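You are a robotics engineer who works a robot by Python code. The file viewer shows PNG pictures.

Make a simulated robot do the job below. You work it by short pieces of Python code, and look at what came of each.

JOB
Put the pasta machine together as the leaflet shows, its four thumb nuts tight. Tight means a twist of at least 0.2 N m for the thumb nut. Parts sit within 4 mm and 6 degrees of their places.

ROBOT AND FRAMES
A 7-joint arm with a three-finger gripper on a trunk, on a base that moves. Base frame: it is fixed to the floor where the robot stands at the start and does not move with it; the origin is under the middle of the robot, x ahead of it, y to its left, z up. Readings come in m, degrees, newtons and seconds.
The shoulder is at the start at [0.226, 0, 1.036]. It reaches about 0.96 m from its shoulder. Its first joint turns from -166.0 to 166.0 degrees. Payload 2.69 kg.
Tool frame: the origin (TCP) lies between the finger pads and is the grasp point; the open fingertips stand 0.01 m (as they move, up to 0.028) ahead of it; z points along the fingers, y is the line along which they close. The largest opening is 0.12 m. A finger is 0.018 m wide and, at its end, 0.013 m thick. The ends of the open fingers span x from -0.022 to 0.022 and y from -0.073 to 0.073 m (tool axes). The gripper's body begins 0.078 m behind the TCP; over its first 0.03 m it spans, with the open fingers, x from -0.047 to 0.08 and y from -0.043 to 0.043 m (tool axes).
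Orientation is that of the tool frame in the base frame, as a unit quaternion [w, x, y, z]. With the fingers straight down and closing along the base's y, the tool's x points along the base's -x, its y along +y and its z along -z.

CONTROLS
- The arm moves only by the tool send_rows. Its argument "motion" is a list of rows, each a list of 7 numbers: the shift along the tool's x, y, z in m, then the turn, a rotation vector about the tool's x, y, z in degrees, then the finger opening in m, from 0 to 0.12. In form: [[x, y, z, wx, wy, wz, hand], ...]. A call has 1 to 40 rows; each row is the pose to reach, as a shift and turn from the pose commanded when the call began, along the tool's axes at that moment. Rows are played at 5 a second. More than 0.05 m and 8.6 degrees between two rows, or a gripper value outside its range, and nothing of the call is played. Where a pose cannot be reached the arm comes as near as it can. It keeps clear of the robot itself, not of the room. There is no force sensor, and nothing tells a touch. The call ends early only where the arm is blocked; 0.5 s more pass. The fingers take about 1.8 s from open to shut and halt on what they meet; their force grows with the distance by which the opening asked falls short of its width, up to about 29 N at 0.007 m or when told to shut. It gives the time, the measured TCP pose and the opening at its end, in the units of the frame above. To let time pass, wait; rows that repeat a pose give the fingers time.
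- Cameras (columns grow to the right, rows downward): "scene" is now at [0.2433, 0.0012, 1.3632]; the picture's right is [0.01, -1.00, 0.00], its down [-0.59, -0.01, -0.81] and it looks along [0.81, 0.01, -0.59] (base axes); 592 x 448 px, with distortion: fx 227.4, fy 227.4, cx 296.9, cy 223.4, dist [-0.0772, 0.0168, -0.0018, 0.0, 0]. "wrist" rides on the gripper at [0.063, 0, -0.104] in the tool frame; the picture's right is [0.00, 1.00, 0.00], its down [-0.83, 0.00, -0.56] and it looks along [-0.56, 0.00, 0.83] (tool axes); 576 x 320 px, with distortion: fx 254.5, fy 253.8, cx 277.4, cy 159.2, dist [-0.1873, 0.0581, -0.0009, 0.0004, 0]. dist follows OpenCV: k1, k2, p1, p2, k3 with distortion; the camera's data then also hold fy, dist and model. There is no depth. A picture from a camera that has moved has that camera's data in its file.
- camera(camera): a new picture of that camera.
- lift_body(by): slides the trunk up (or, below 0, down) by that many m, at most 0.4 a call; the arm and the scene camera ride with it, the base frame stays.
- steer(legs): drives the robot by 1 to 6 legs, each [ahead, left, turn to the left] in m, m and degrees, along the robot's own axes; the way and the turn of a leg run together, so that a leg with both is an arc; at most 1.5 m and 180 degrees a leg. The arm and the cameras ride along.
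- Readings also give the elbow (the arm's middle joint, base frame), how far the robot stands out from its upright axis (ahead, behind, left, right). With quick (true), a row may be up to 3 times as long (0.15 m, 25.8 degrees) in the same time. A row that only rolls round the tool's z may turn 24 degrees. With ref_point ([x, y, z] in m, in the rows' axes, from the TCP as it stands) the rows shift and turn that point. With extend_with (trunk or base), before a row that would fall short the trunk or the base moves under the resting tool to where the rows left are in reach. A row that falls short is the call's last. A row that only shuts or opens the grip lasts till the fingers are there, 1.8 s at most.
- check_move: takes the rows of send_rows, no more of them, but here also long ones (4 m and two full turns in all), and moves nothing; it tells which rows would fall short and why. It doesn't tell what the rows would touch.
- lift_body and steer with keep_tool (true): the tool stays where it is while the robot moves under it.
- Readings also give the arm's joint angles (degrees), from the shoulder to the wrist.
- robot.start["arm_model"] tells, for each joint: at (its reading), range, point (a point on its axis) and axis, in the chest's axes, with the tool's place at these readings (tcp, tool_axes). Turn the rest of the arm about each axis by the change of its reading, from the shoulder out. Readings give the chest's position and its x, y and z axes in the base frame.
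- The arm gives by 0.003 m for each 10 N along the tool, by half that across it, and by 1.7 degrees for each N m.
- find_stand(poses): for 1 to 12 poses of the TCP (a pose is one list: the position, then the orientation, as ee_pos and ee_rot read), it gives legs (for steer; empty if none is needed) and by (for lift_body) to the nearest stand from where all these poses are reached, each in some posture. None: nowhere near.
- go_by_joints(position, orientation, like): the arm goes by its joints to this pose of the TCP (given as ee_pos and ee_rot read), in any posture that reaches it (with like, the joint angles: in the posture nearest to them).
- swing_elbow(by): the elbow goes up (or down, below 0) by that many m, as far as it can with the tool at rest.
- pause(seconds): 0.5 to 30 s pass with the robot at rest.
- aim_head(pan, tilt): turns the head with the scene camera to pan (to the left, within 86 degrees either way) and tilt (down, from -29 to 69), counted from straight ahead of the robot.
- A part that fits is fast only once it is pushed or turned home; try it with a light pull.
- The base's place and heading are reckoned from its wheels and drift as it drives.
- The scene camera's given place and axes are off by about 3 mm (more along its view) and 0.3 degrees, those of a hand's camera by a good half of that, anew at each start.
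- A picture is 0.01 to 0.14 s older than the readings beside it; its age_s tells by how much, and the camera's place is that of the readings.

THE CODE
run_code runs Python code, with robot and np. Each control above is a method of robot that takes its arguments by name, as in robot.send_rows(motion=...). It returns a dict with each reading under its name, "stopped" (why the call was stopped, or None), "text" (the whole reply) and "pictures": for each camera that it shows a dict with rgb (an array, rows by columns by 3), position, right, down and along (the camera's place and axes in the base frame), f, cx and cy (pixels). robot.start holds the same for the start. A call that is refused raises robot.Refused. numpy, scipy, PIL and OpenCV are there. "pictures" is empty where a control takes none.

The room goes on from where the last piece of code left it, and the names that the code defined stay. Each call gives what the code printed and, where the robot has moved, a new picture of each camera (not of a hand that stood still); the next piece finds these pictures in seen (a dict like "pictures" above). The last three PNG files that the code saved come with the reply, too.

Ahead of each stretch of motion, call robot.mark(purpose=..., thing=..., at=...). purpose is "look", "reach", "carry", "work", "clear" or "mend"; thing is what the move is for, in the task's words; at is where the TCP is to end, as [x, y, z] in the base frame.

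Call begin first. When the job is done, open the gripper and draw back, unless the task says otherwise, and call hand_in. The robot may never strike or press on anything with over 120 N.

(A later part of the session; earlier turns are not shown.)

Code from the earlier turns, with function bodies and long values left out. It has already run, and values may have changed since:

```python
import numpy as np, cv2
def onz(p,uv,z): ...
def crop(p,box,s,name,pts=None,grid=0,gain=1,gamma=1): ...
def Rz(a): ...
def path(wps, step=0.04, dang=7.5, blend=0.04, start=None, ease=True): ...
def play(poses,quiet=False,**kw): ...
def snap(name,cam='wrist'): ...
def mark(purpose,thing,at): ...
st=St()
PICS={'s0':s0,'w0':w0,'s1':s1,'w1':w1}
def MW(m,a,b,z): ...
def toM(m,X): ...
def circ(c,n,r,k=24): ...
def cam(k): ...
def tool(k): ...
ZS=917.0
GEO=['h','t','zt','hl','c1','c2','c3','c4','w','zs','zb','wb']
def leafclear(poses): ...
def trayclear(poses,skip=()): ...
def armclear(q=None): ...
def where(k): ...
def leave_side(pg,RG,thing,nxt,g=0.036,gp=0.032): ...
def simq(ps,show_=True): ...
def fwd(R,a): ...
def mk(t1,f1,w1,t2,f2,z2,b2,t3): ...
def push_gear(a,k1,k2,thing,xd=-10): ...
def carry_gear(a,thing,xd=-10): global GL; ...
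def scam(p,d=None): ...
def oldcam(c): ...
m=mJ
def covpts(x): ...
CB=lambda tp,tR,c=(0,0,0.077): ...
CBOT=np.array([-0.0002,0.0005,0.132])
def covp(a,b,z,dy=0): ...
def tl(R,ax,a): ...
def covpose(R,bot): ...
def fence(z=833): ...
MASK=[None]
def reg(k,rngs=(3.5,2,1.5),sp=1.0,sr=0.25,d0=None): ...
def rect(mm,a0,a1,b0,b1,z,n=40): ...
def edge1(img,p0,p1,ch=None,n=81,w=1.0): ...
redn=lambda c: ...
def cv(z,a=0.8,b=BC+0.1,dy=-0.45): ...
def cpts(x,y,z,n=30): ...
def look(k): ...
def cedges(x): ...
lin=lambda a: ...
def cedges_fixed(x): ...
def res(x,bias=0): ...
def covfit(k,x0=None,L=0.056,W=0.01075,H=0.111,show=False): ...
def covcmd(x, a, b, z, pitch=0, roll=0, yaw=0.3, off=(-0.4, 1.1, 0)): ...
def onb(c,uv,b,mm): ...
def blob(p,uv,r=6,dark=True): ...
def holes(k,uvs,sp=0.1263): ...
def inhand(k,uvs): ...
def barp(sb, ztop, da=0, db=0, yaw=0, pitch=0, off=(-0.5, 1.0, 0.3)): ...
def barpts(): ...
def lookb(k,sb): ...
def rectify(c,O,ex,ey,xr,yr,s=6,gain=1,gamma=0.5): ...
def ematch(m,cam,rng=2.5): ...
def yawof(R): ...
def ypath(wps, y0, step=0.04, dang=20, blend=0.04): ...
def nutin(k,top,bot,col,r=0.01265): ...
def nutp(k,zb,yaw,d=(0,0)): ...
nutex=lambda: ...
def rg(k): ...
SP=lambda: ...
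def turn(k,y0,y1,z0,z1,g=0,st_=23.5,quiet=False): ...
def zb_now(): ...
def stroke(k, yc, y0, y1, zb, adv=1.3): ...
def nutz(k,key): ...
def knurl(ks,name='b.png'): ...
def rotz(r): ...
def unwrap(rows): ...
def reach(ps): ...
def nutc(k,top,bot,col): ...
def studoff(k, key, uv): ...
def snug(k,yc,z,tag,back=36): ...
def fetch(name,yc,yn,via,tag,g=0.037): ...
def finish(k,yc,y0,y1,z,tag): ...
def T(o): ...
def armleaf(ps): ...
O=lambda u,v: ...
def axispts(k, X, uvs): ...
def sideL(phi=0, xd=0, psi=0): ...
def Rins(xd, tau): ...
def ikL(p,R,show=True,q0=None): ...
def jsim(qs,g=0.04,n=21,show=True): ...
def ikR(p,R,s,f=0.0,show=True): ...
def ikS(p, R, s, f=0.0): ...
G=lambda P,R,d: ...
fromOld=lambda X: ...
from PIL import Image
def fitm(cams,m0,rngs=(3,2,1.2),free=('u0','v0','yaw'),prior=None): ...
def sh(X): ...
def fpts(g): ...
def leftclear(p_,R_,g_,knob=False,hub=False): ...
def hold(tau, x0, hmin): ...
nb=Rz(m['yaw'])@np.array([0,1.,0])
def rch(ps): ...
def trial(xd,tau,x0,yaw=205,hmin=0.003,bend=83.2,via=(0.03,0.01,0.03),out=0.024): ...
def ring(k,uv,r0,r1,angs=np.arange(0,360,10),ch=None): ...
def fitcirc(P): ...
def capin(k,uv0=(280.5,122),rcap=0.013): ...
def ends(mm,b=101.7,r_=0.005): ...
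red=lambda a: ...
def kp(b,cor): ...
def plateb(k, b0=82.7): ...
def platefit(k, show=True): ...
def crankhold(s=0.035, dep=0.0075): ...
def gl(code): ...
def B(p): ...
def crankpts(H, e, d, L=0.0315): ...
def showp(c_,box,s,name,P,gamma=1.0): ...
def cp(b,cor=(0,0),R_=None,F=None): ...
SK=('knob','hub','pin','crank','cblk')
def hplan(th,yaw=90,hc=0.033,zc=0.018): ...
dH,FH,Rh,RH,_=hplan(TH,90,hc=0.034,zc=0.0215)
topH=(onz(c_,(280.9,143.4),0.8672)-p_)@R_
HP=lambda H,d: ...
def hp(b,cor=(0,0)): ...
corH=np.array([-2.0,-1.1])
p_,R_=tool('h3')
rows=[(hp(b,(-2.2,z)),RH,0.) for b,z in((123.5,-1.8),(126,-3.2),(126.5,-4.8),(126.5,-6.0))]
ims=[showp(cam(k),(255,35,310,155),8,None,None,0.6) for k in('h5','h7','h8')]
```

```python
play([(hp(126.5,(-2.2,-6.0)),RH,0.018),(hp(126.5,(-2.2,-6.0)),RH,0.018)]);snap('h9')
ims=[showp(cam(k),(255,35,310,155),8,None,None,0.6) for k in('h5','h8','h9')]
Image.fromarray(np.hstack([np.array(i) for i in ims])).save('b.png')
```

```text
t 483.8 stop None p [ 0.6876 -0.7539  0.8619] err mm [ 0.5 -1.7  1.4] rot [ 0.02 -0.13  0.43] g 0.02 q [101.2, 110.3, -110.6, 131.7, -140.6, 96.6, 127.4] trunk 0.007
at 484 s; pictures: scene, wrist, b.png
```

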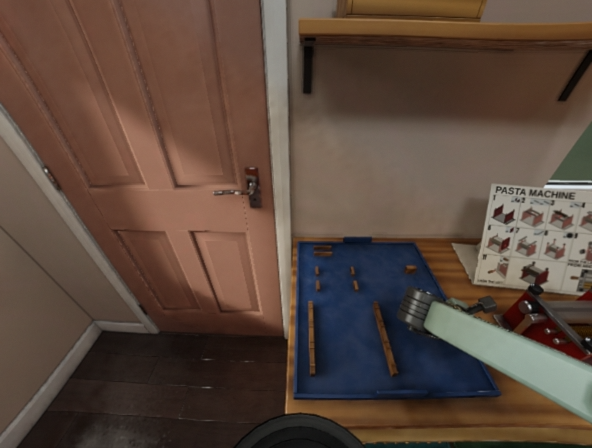

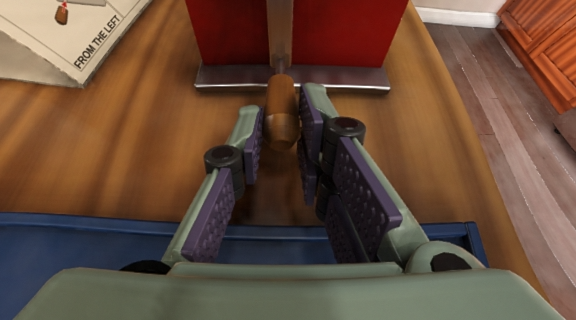

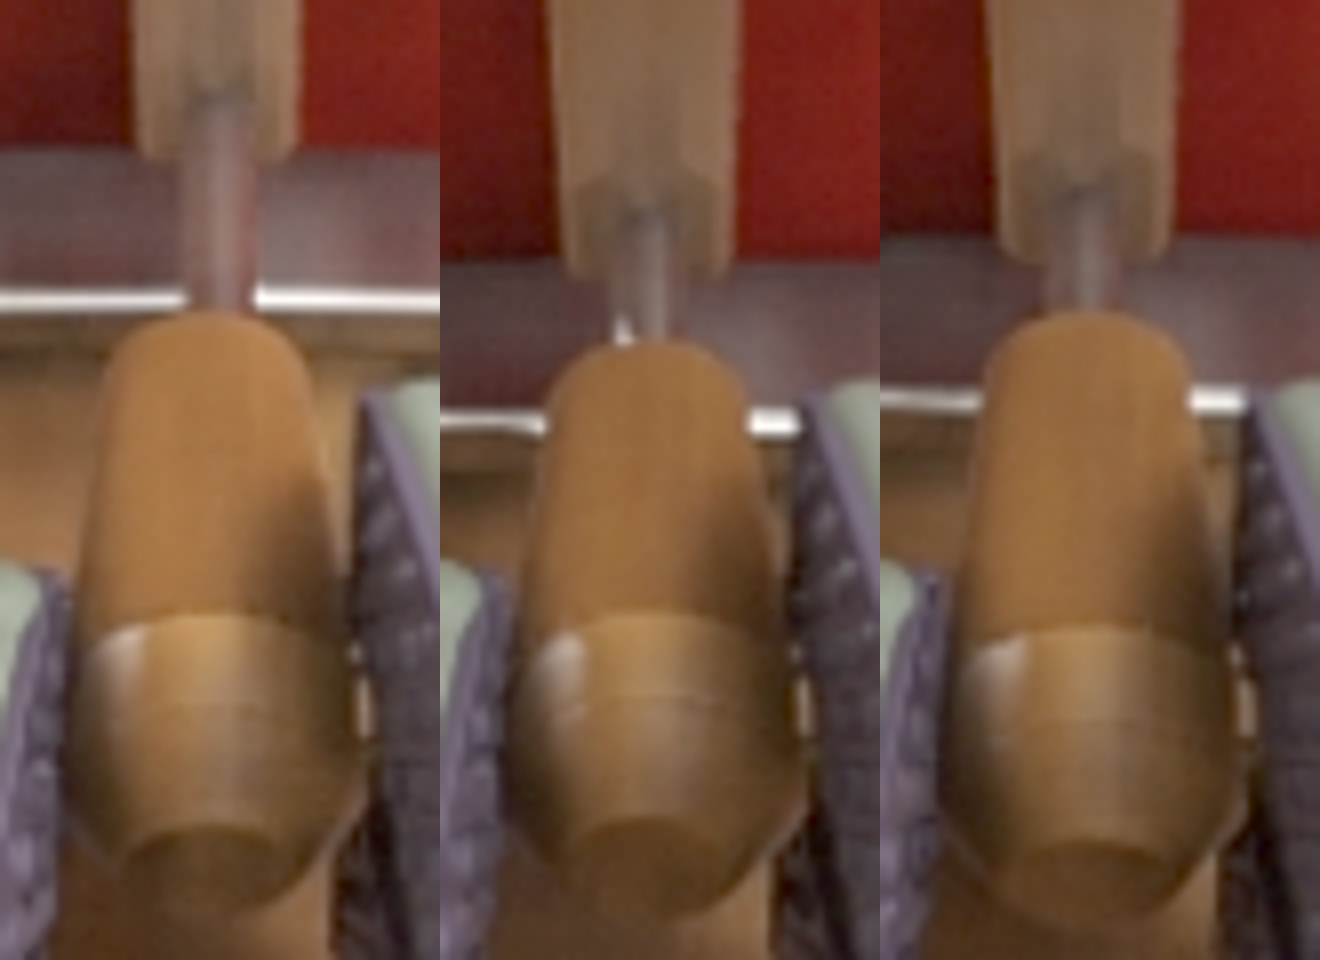

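```python
mark('work','handle',hp(108,(-2.2,-5.4)))
play([(hp(b,(-2.2,z)),RH,0.018) for b,z in((124,-5.9),(121.5,-5.8),(119,-5.7),(116.5,-5.6))]);snap('h10')
ims=[showp(cam(k),(255,35,310,155),8,None,None,0.6) for k in('h9','h10')]
Image.fromarray(np.hstack([np.array(i) for i in ims])).save('b.png')
```

```text
t 485.2 stop None p [ 0.688  -0.763   0.8634] err mm [ 0.9 -0.8  2.5] rot [ 0.05 -0.18  0.34] g 0.02 q [101.8, 110.3, -110.7, 130.5, -140.9, 95.1, 126.4] trunk 0.007
at 485 s; pictures: scene, wrist, b.png
```

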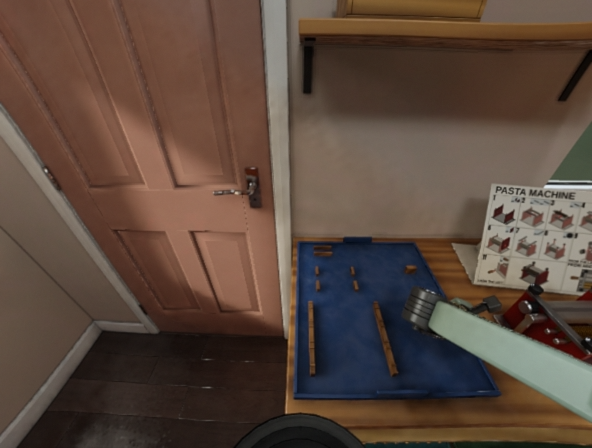

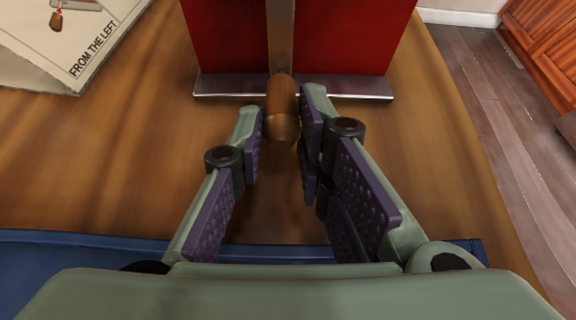

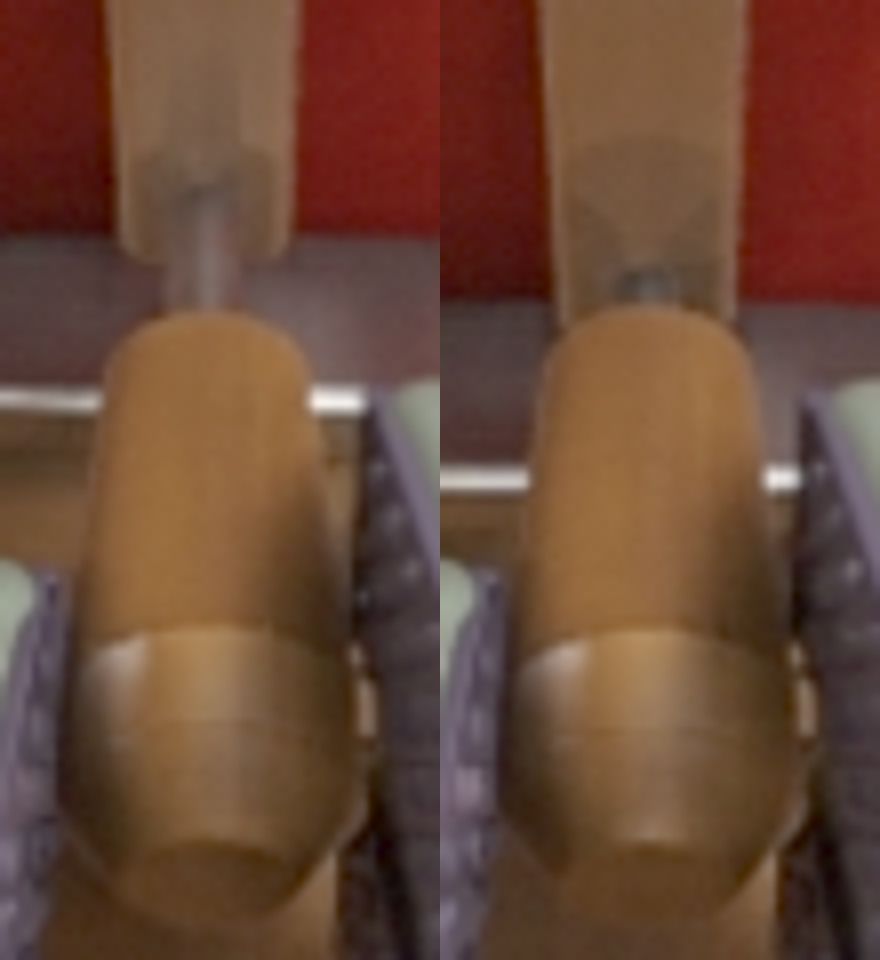

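```python
play([(hp(b,(-2.2,z)),RH,0.018) for b,z in((114,-5.2),(111.5,-5.0),(109,-4.8),(107,-4.7),(105.5,-4.7))]);snap('h11');snap('sh11','scene')
ims=[showp(cam(k),(255,35,310,155),8,None,None,0.6) for k in('h10','h11')]
Image.fromarray(np.hstack([np.array(i) for i in ims])).save('b.png')
```

```text
t 486.6 stop None p [ 0.6878 -0.7709  0.8623] err mm [0.7 2.3 0.5] rot [ 0.1  -0.08  0.39] g 0.02 q [102.3, 110.3, -110.8, 129.3, -141.2, 93.7, 125.4] trunk 0.007
at 487 s; pictures: scene, wrist, b.png
```

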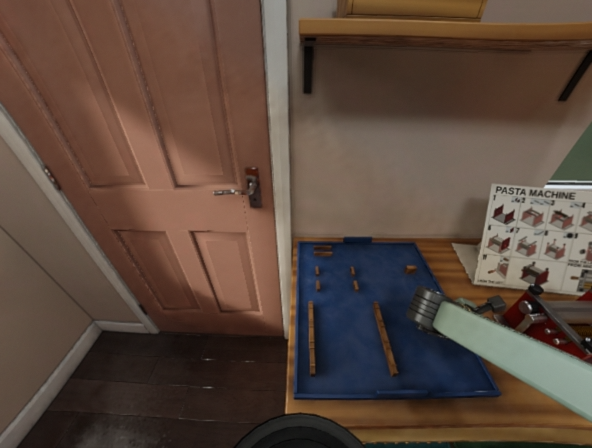

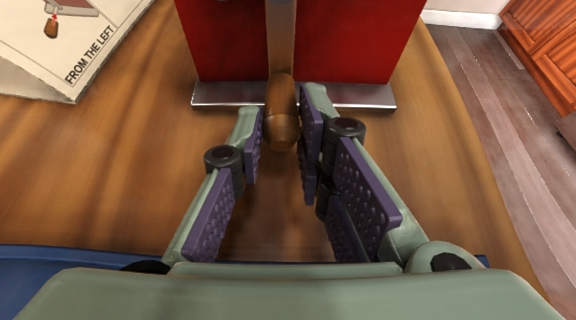

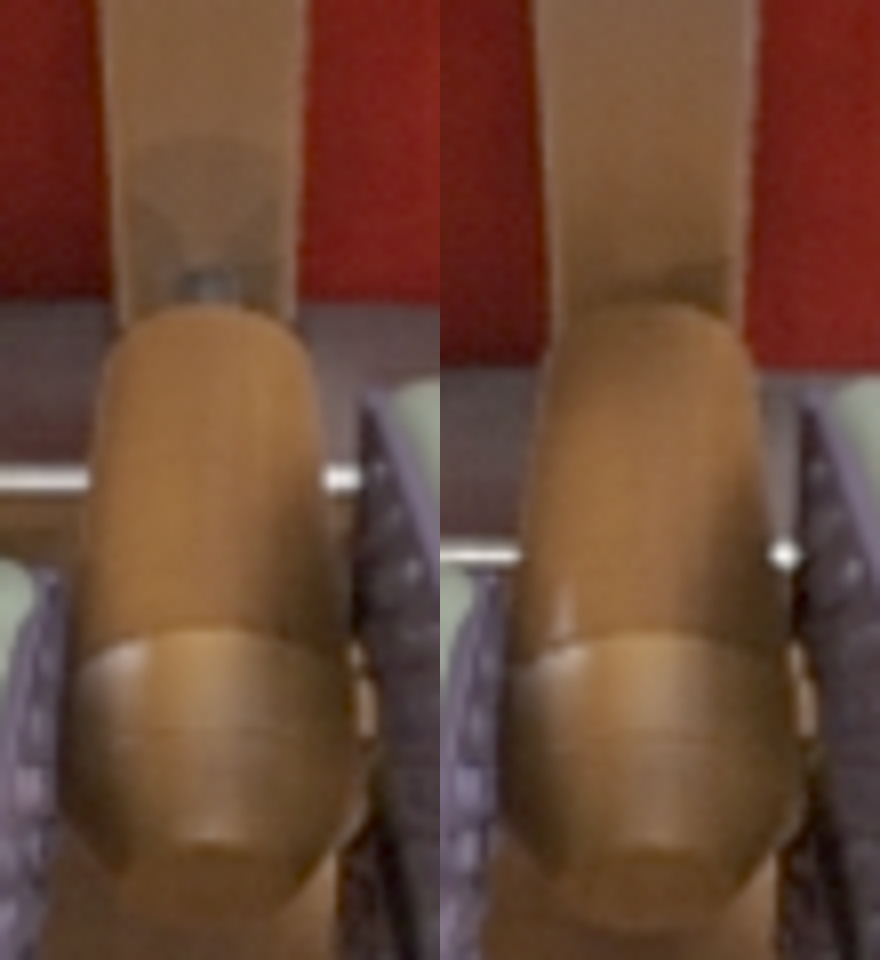

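```python
p0=hp(108.6,(-2.2,-5.0));p1=p0-RH[:,2]*0.04+[0,0,0.03]
mark('clear','handle',p1)
play([(p0,RH,0.018),(p0,RH,0.032)]);snap('h12');snap('sh12','scene')
ims=[showp(cam(k),(245,0,320,160),6,None,None,0.6) for k in('h11','h12')]
Image.fromarray(np.hstack([np.array(i) for i in ims])).save('b.png')
ims=[showp(PICS[k],(492,290,562,350),7,None,None,0.6) for k in('sh4','sh11','sh12')]
Image.fromarray(np.hstack([np.array(i) for i in ims])).save('a.png')
```

```text
t 487.3 stop None p [ 0.6873 -0.7714  0.8615] err mm [ 0.2 -1.3  0. ] rot [ 0.1  -0.08  0.39] g 0.032 q [102.3, 110.2, -110.8, 129.5, -141.3, 94.0, 125.6] trunk 0.007
at 487 s; pictures: scene, wrist, b.png, a.png
```

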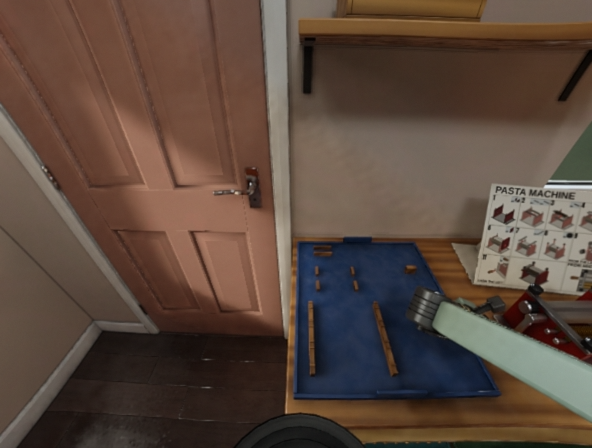

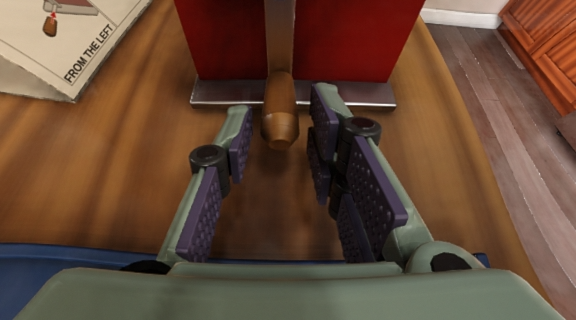

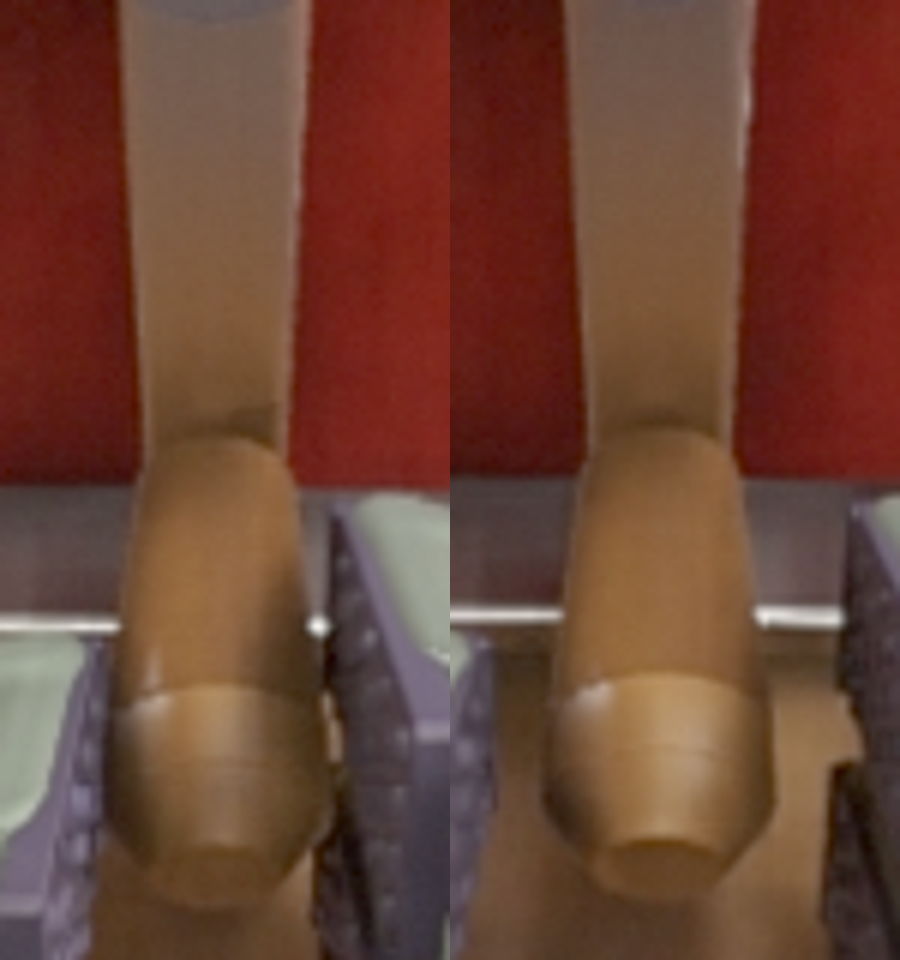

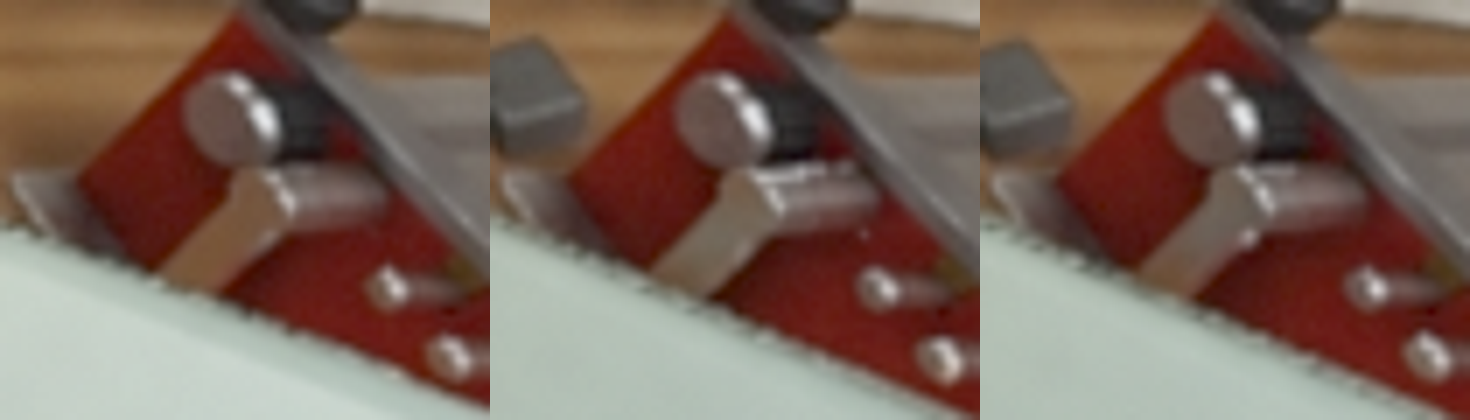

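```python
pA=st.p-RH[:,2]*0.025+[0,0,0.022];pB=MW(m,30,235,985)
ps=path([(pA,RH,0.036,0.02),(pB,RH,0.07)],blend=0.02,dang=8.4)
print(len(ps),np.array([toM(m,a) for a,b,_ in ps]).round().tolist(),[leftclear(*x,True) for x in ps[:3]]);simq(ps)
if reach(ps):
    mark('clear','handle',pB);play(ps);snap('f1');snap('sf1','scene')
    showp(cam('f1'),(190,0,400,170),6,'a.png',None,0.7)
```

```text
6 [[11.0, 168.0, 871.0], [11.0, 178.0, 886.0], [14.0, 192.0, 909.0], [20.0, 210.0, 941.0], [27.0, 228.0, 972.0], [30.0, 235.0, 985.0]] [(45.1, 'c2'), (42.7, 'c2'), (51.2, 'c2')]
q min [ 102.  111. -110.  130. -140.   95.  122.] max [ 103.  119.  -90.  135. -121.  104.  126.] end [ 102.  119.  -90.  134. -121.  104.  122.] elbow [ 0.39 -0.63  1.21] low 1.15
6 every row is in reach
t 488.8 stop None p [ 0.7055 -0.697   0.9864] err mm [-1.   0.   1.4] rot [ 0.33 -0.04  0.52] g 0.07 q [102.3, 112.7, -86.4, 134.5, -124.4, 108.9, 117.5] trunk 0.007
at 489 s; pictures: scene, wrist, a.png
```

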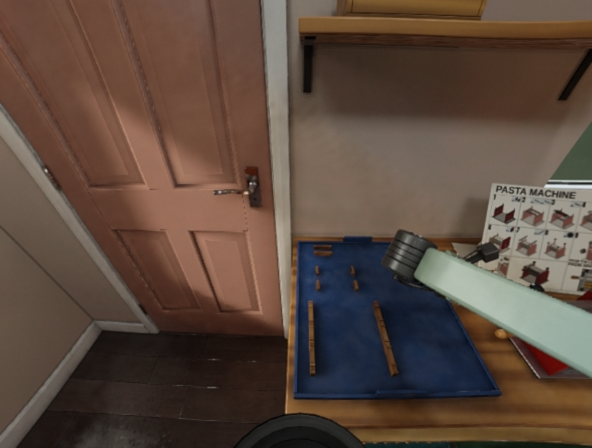

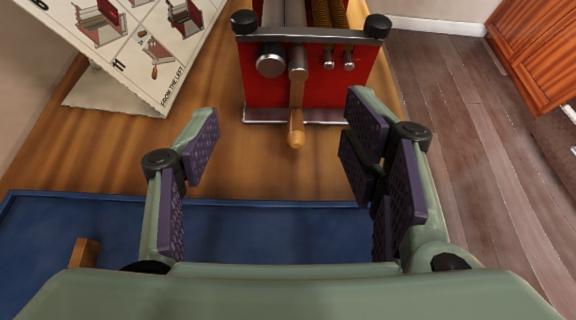

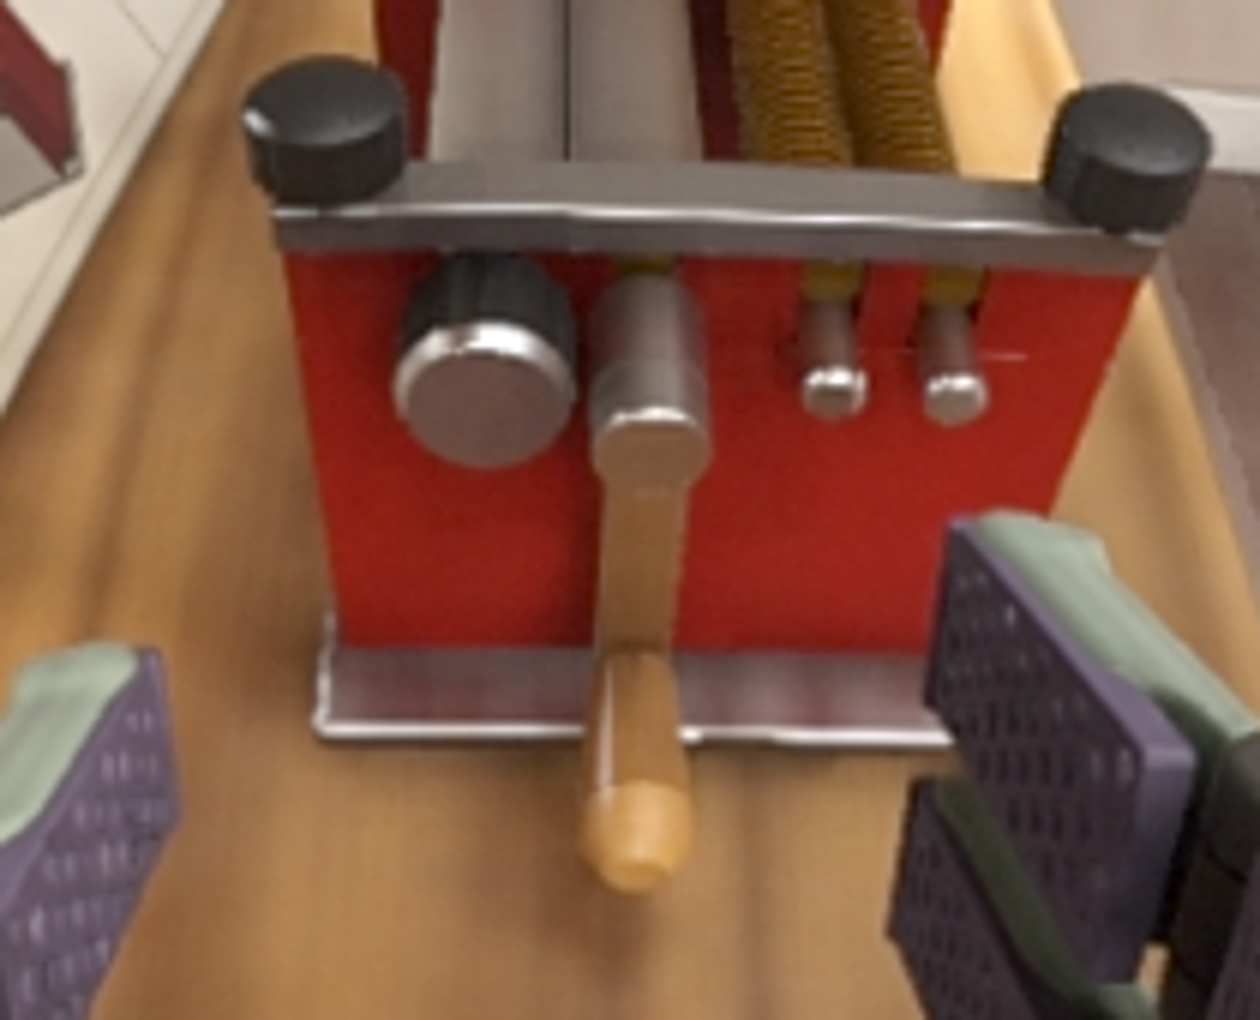

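```python
MASK[0]=lambda uv,c:(uv[:,0]>284)&(uv[:,0]<308)&(uv[:,1]>90)|(uv[:,1]>82)&(uv[:,0]>338)|(uv[:,1]<47)
xf=platefit('f1')
mf=dict(m);mf['u0']+=xf[0];mf['v0']+=xf[1];cf=cam('f1');dzf=xf[2]-0.7
def nominal(mm,dzf,tilt=0):
    t=np.radians(tilt);n_=Rz(mm['yaw'])@[0,np.cos(t),-np.sin(t)]
    def W(b,z): db,dz_=b-92,z-916.8;return MW(mm,mm['c3'],92+db*np.cos(t)+dz_*np.sin(t),916.8+dzf+dz_*np.cos(t)-db*np.sin(t))
    return np.vstack([circ(MW(mm,mm['c4'],105.5,916.8+dzf),nb,0.0132,20),circ(W(115.2,916.8),n_,0.0093,16),circ(W(114.3,855),n_,0.0074,12),circ(W(153.3,855),n_,0.0102,16),circ(W(158.8,855),n_,0.0057,10)])
ims=[showp(cf,(250,35,335,155),8,None,nominal(mf,dzf,t),0.7) for t in(0,2.5)]
Image.fromarray(np.hstack([np.array(i) for i in ims])).save('a.png')
for k,uv in(('hub top',(298,74.8)),('handle top',(295.3,144.6))):
    print(k,[onb(cf,uv,b,mf).round(1).tolist() for b in((113,115,117) if k[1]=='u' else (155,157,159))])
```

```text
f1 plate shift a,b,z,roll [-1.25 -0.73  2.6   0.43] {'f': 8, 'r': 15, 't': 0, 'b': 10} mad 0.27 ee-cmd [-1.   0.   1.4]
hub top [[12.1, 113.0, 915.5], [12.3, 115.0, 917.3], [12.5, 117.0, 919.2]]
handle top [[12.4, 155.0, 853.9], [12.7, 157.0, 857.1], [12.9, 159.0, 860.4]]
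at 489 s; pictures: a.png
```

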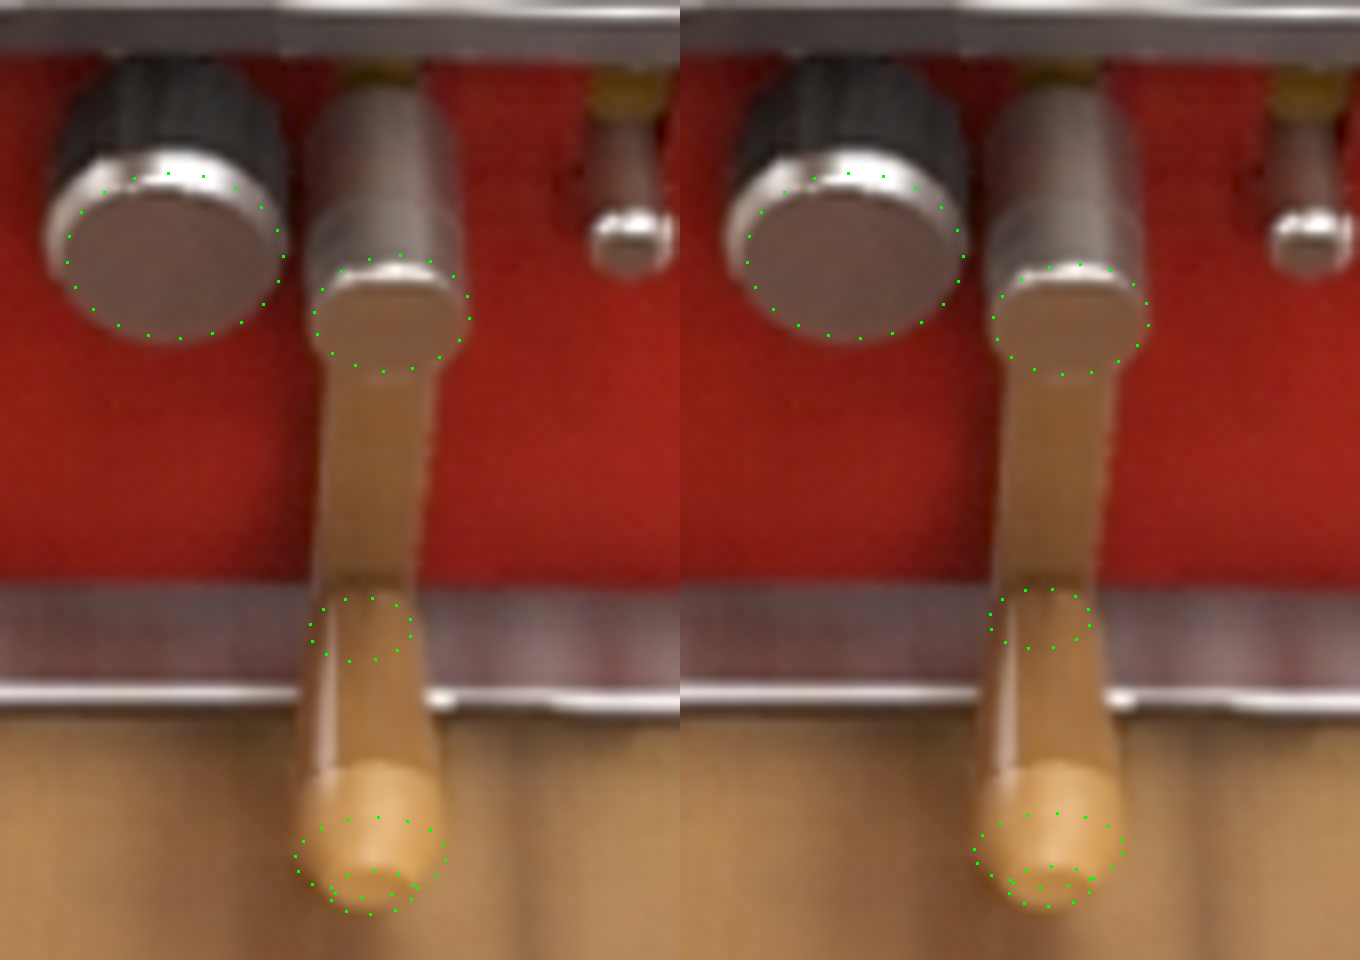

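```python
print(GEO,ZS)
ks=['R0','R4','R9','U0','X0','Zb0']
ims=[np.array(Image.fromarray(PICS[k]['rgb']).resize((720,400),Image.LANCZOS)) for k in ks]
Image.fromarray(np.vstack([np.hstack(ims[i:i+2]) for i in range(0,6,2)])).save('a.png')
ks=['N5','G2','H0','H3','H8','H14']
ims=[np.array(Image.fromarray(PICS[k]['rgb']).resize((720,400),Image.LANCZOS)) for k in ks]
Image.fromarray(np.vstack([np.hstack(ims[i:i+2]) for i in range(0,6,2)])).save('b.png')
```

```text
['h', 't', 'zt', 'hl', 'c1', 'c2', 'c3', 'c4', 'w', 'zs', 'zb', 'wb'] 917.0
at 489 s; pictures: a.png, b.png
```

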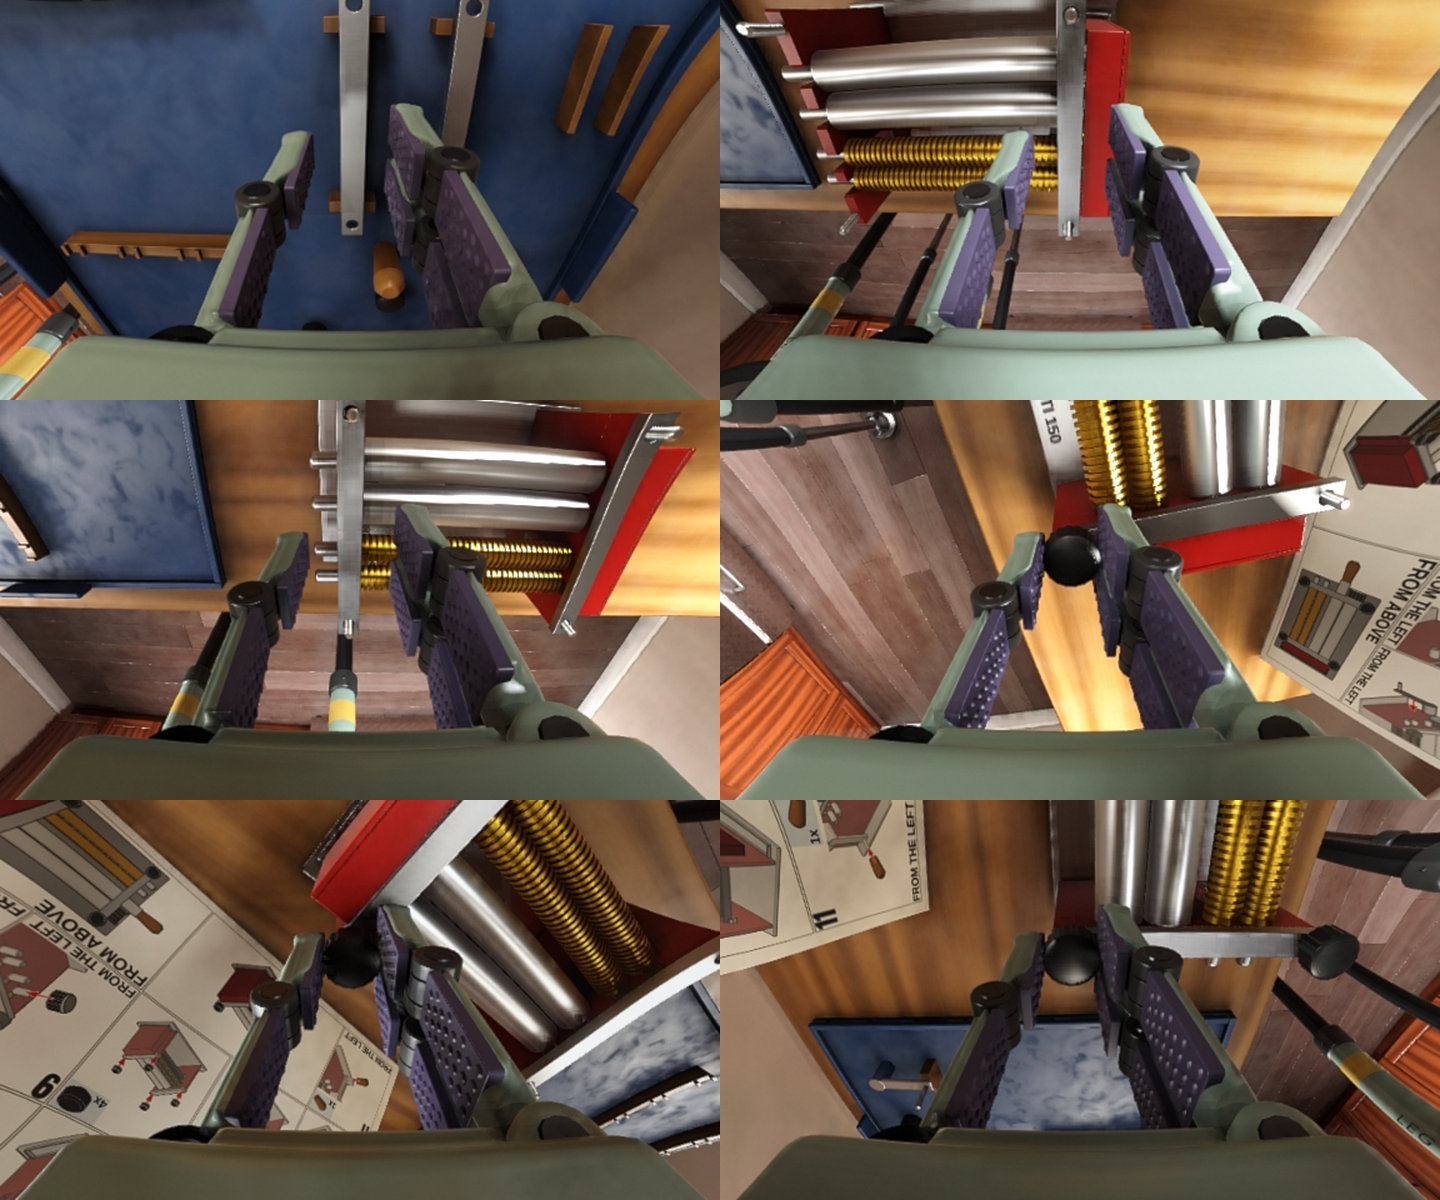

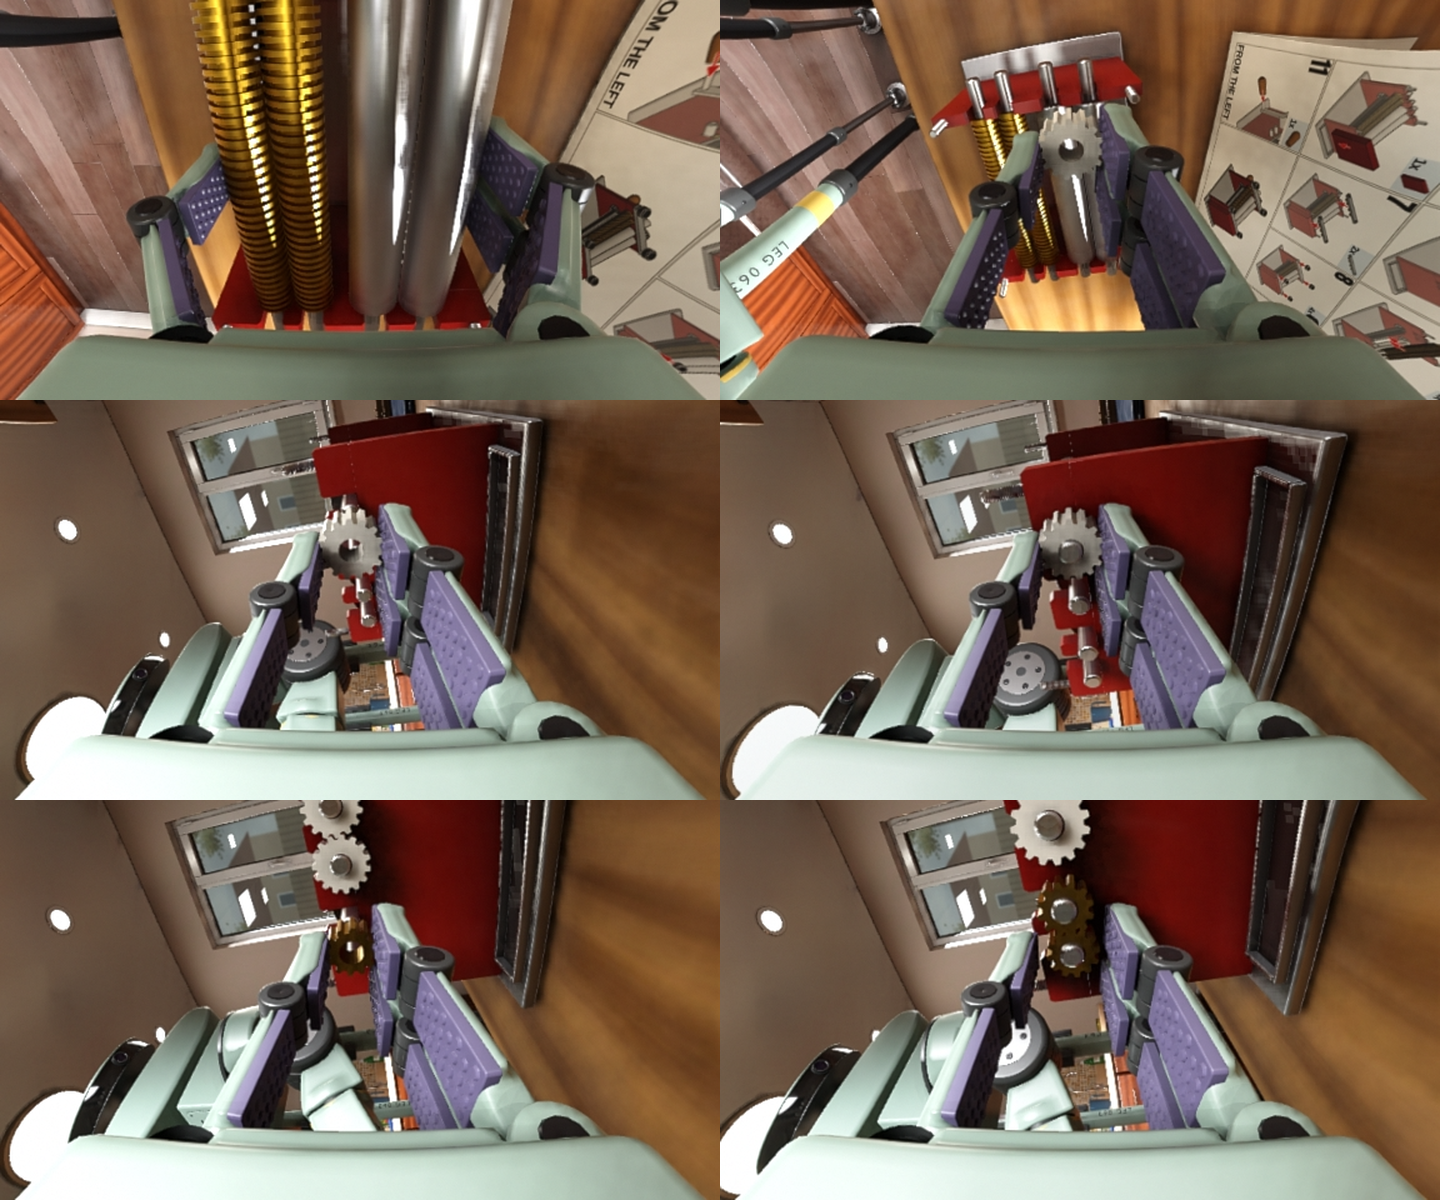

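```python
done=False
for (a_,b_,z_,t_) in((40,215,1090,22),(50,200,1090,26),(60,185,1090,30)):
    pF=MW(m,a_,b_,z_);ps=path([(pF,Rins(90,t_),0.08)],dang=8.4)
    if reach(ps):
        simq(ps);mark('clear','pasta machine',pF);play(ps);snap('f2');snap('sf2','scene');done=True;break
if done:
    showp(cam('f2'),(200,0,400,160),6,'a.png',None,0.7)
    crop(PICS['sf2'],(472,260,592,400),7,'b.png',gamma=0.7)
```

```text
4 every row is in reach
q min [ 102.  114.  -85.  127. -124.  109.  108.] max [ 104.  120.  -77.  133. -122.  109.  116.] end [ 104.  120.  -77.  127. -122.  109.  108.] elbow [ 0.38 -0.62  1.21] low 1.18
t 490.5 stop None p [ 0.718  -0.7174  1.0897] err mm [ 1.5 -0.4 -0.3] rot [0.06 0.05 0.43] g 0.0796 q [102.2, 112.0, -74.3, 127.5, -127.9, 114.9, 102.8] trunk 0.007
at 491 s; pictures: scene, wrist, a.png, b.png
```

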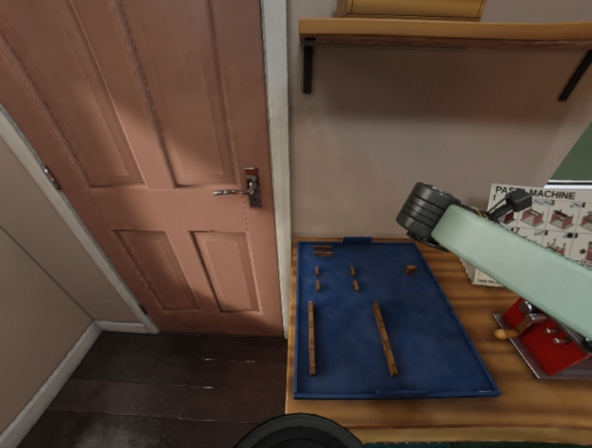

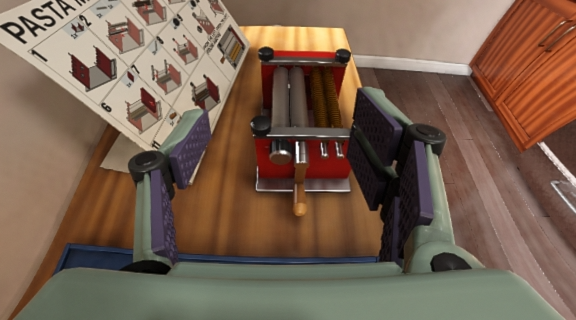

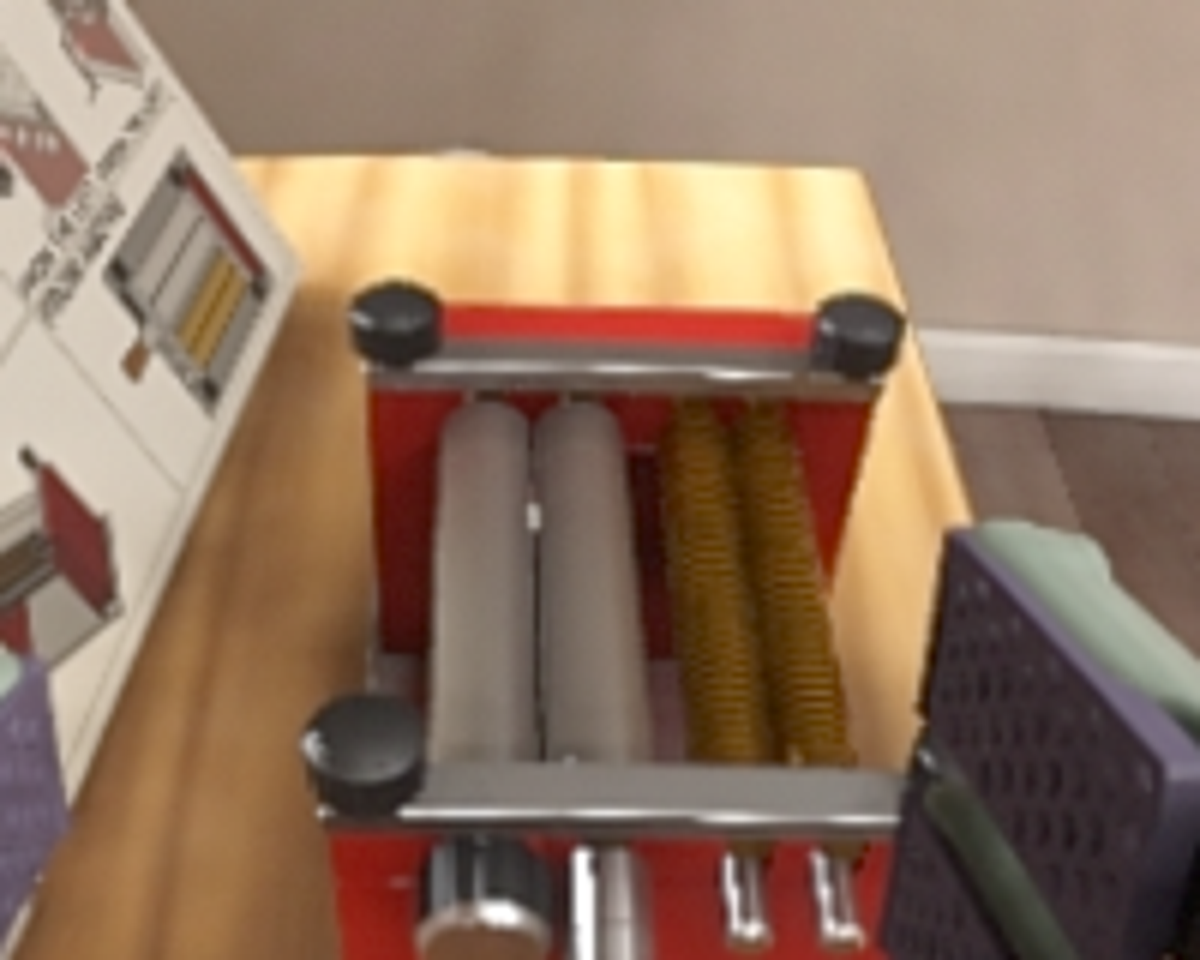

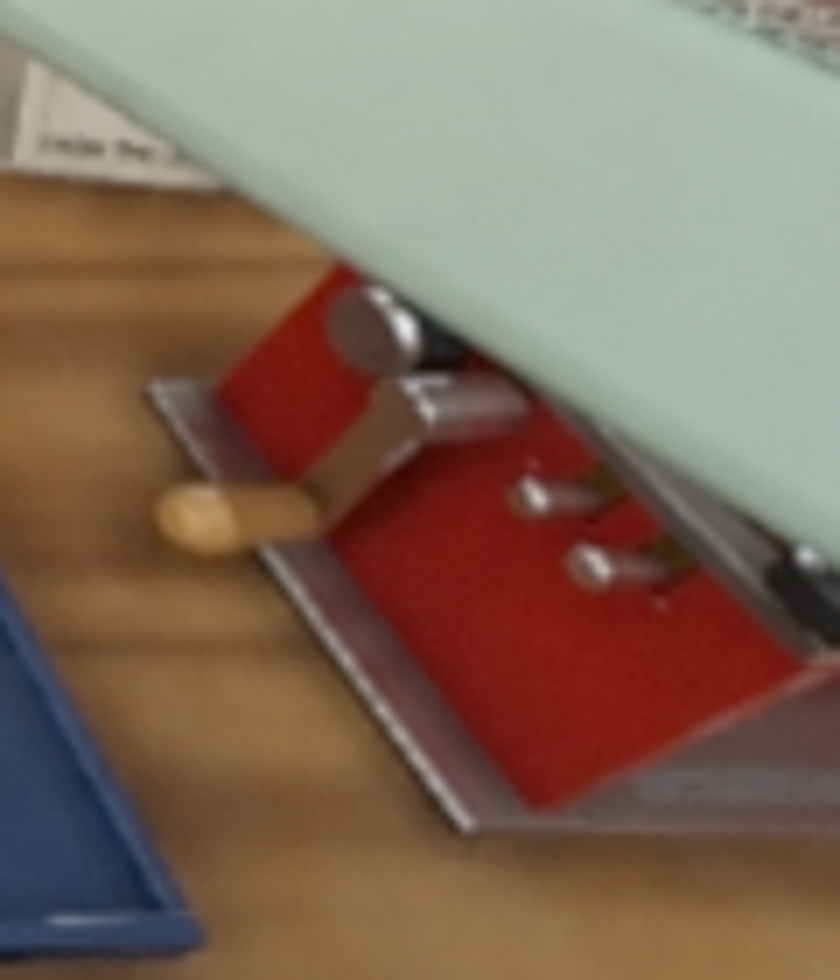

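```python
c2_=cam('f2')
for u_ in(278,332):
    pc_=edge1(PICS['f2']['rgb'],(u_,45),(u_,54),ch=lambda a:-a[:,1]);pb2=edge1(PICS['f2']['rgb'],(u_,54),(u_,60),ch=lambda a:-a[:,0]+a[:,1])
    print(pc_,pb2,'bar outer edge',toM(m,onz(c2_,pb2,0.9408)).round(1),'cover edge',[toM(m,onz(c2_,pc_,z)).round(1).tolist() for z in(0.933,0.937)])
print(CBOT)
showp(cam('U0'),(330,40,520,150),6,'a.png',None,0.8)
ims=[showp(cam('q1'),(430,215,540,265),10,None,None,0.7),showp(cam('R9'),(260,60,480,160),5,None,None,0.7)]
Image.fromarray(np.vstack([np.array(i) for i in ims])).save('b.png')
print(st.r['gripper_width'],toM(m,st.p))
```

```text
[278.      50.0625] [278.     55.725] bar outer edge [ 39.7 -89.9 940.8] cover edge [[39.6, -120.1, 933.0], [39.6, -113.7, 937.0]]
[332.      51.6375] [332.    57.45] bar outer edge [-52.  -87.7 940.8] cover edge [[-57.7, -118.4, 933.0], [-56.1, -112.0, 937.0]]
[-0.0002  0.0005  0.132 ]
0.0796 [  40.  215. 1090.]
at 491 s; pictures: a.png, b.png
```

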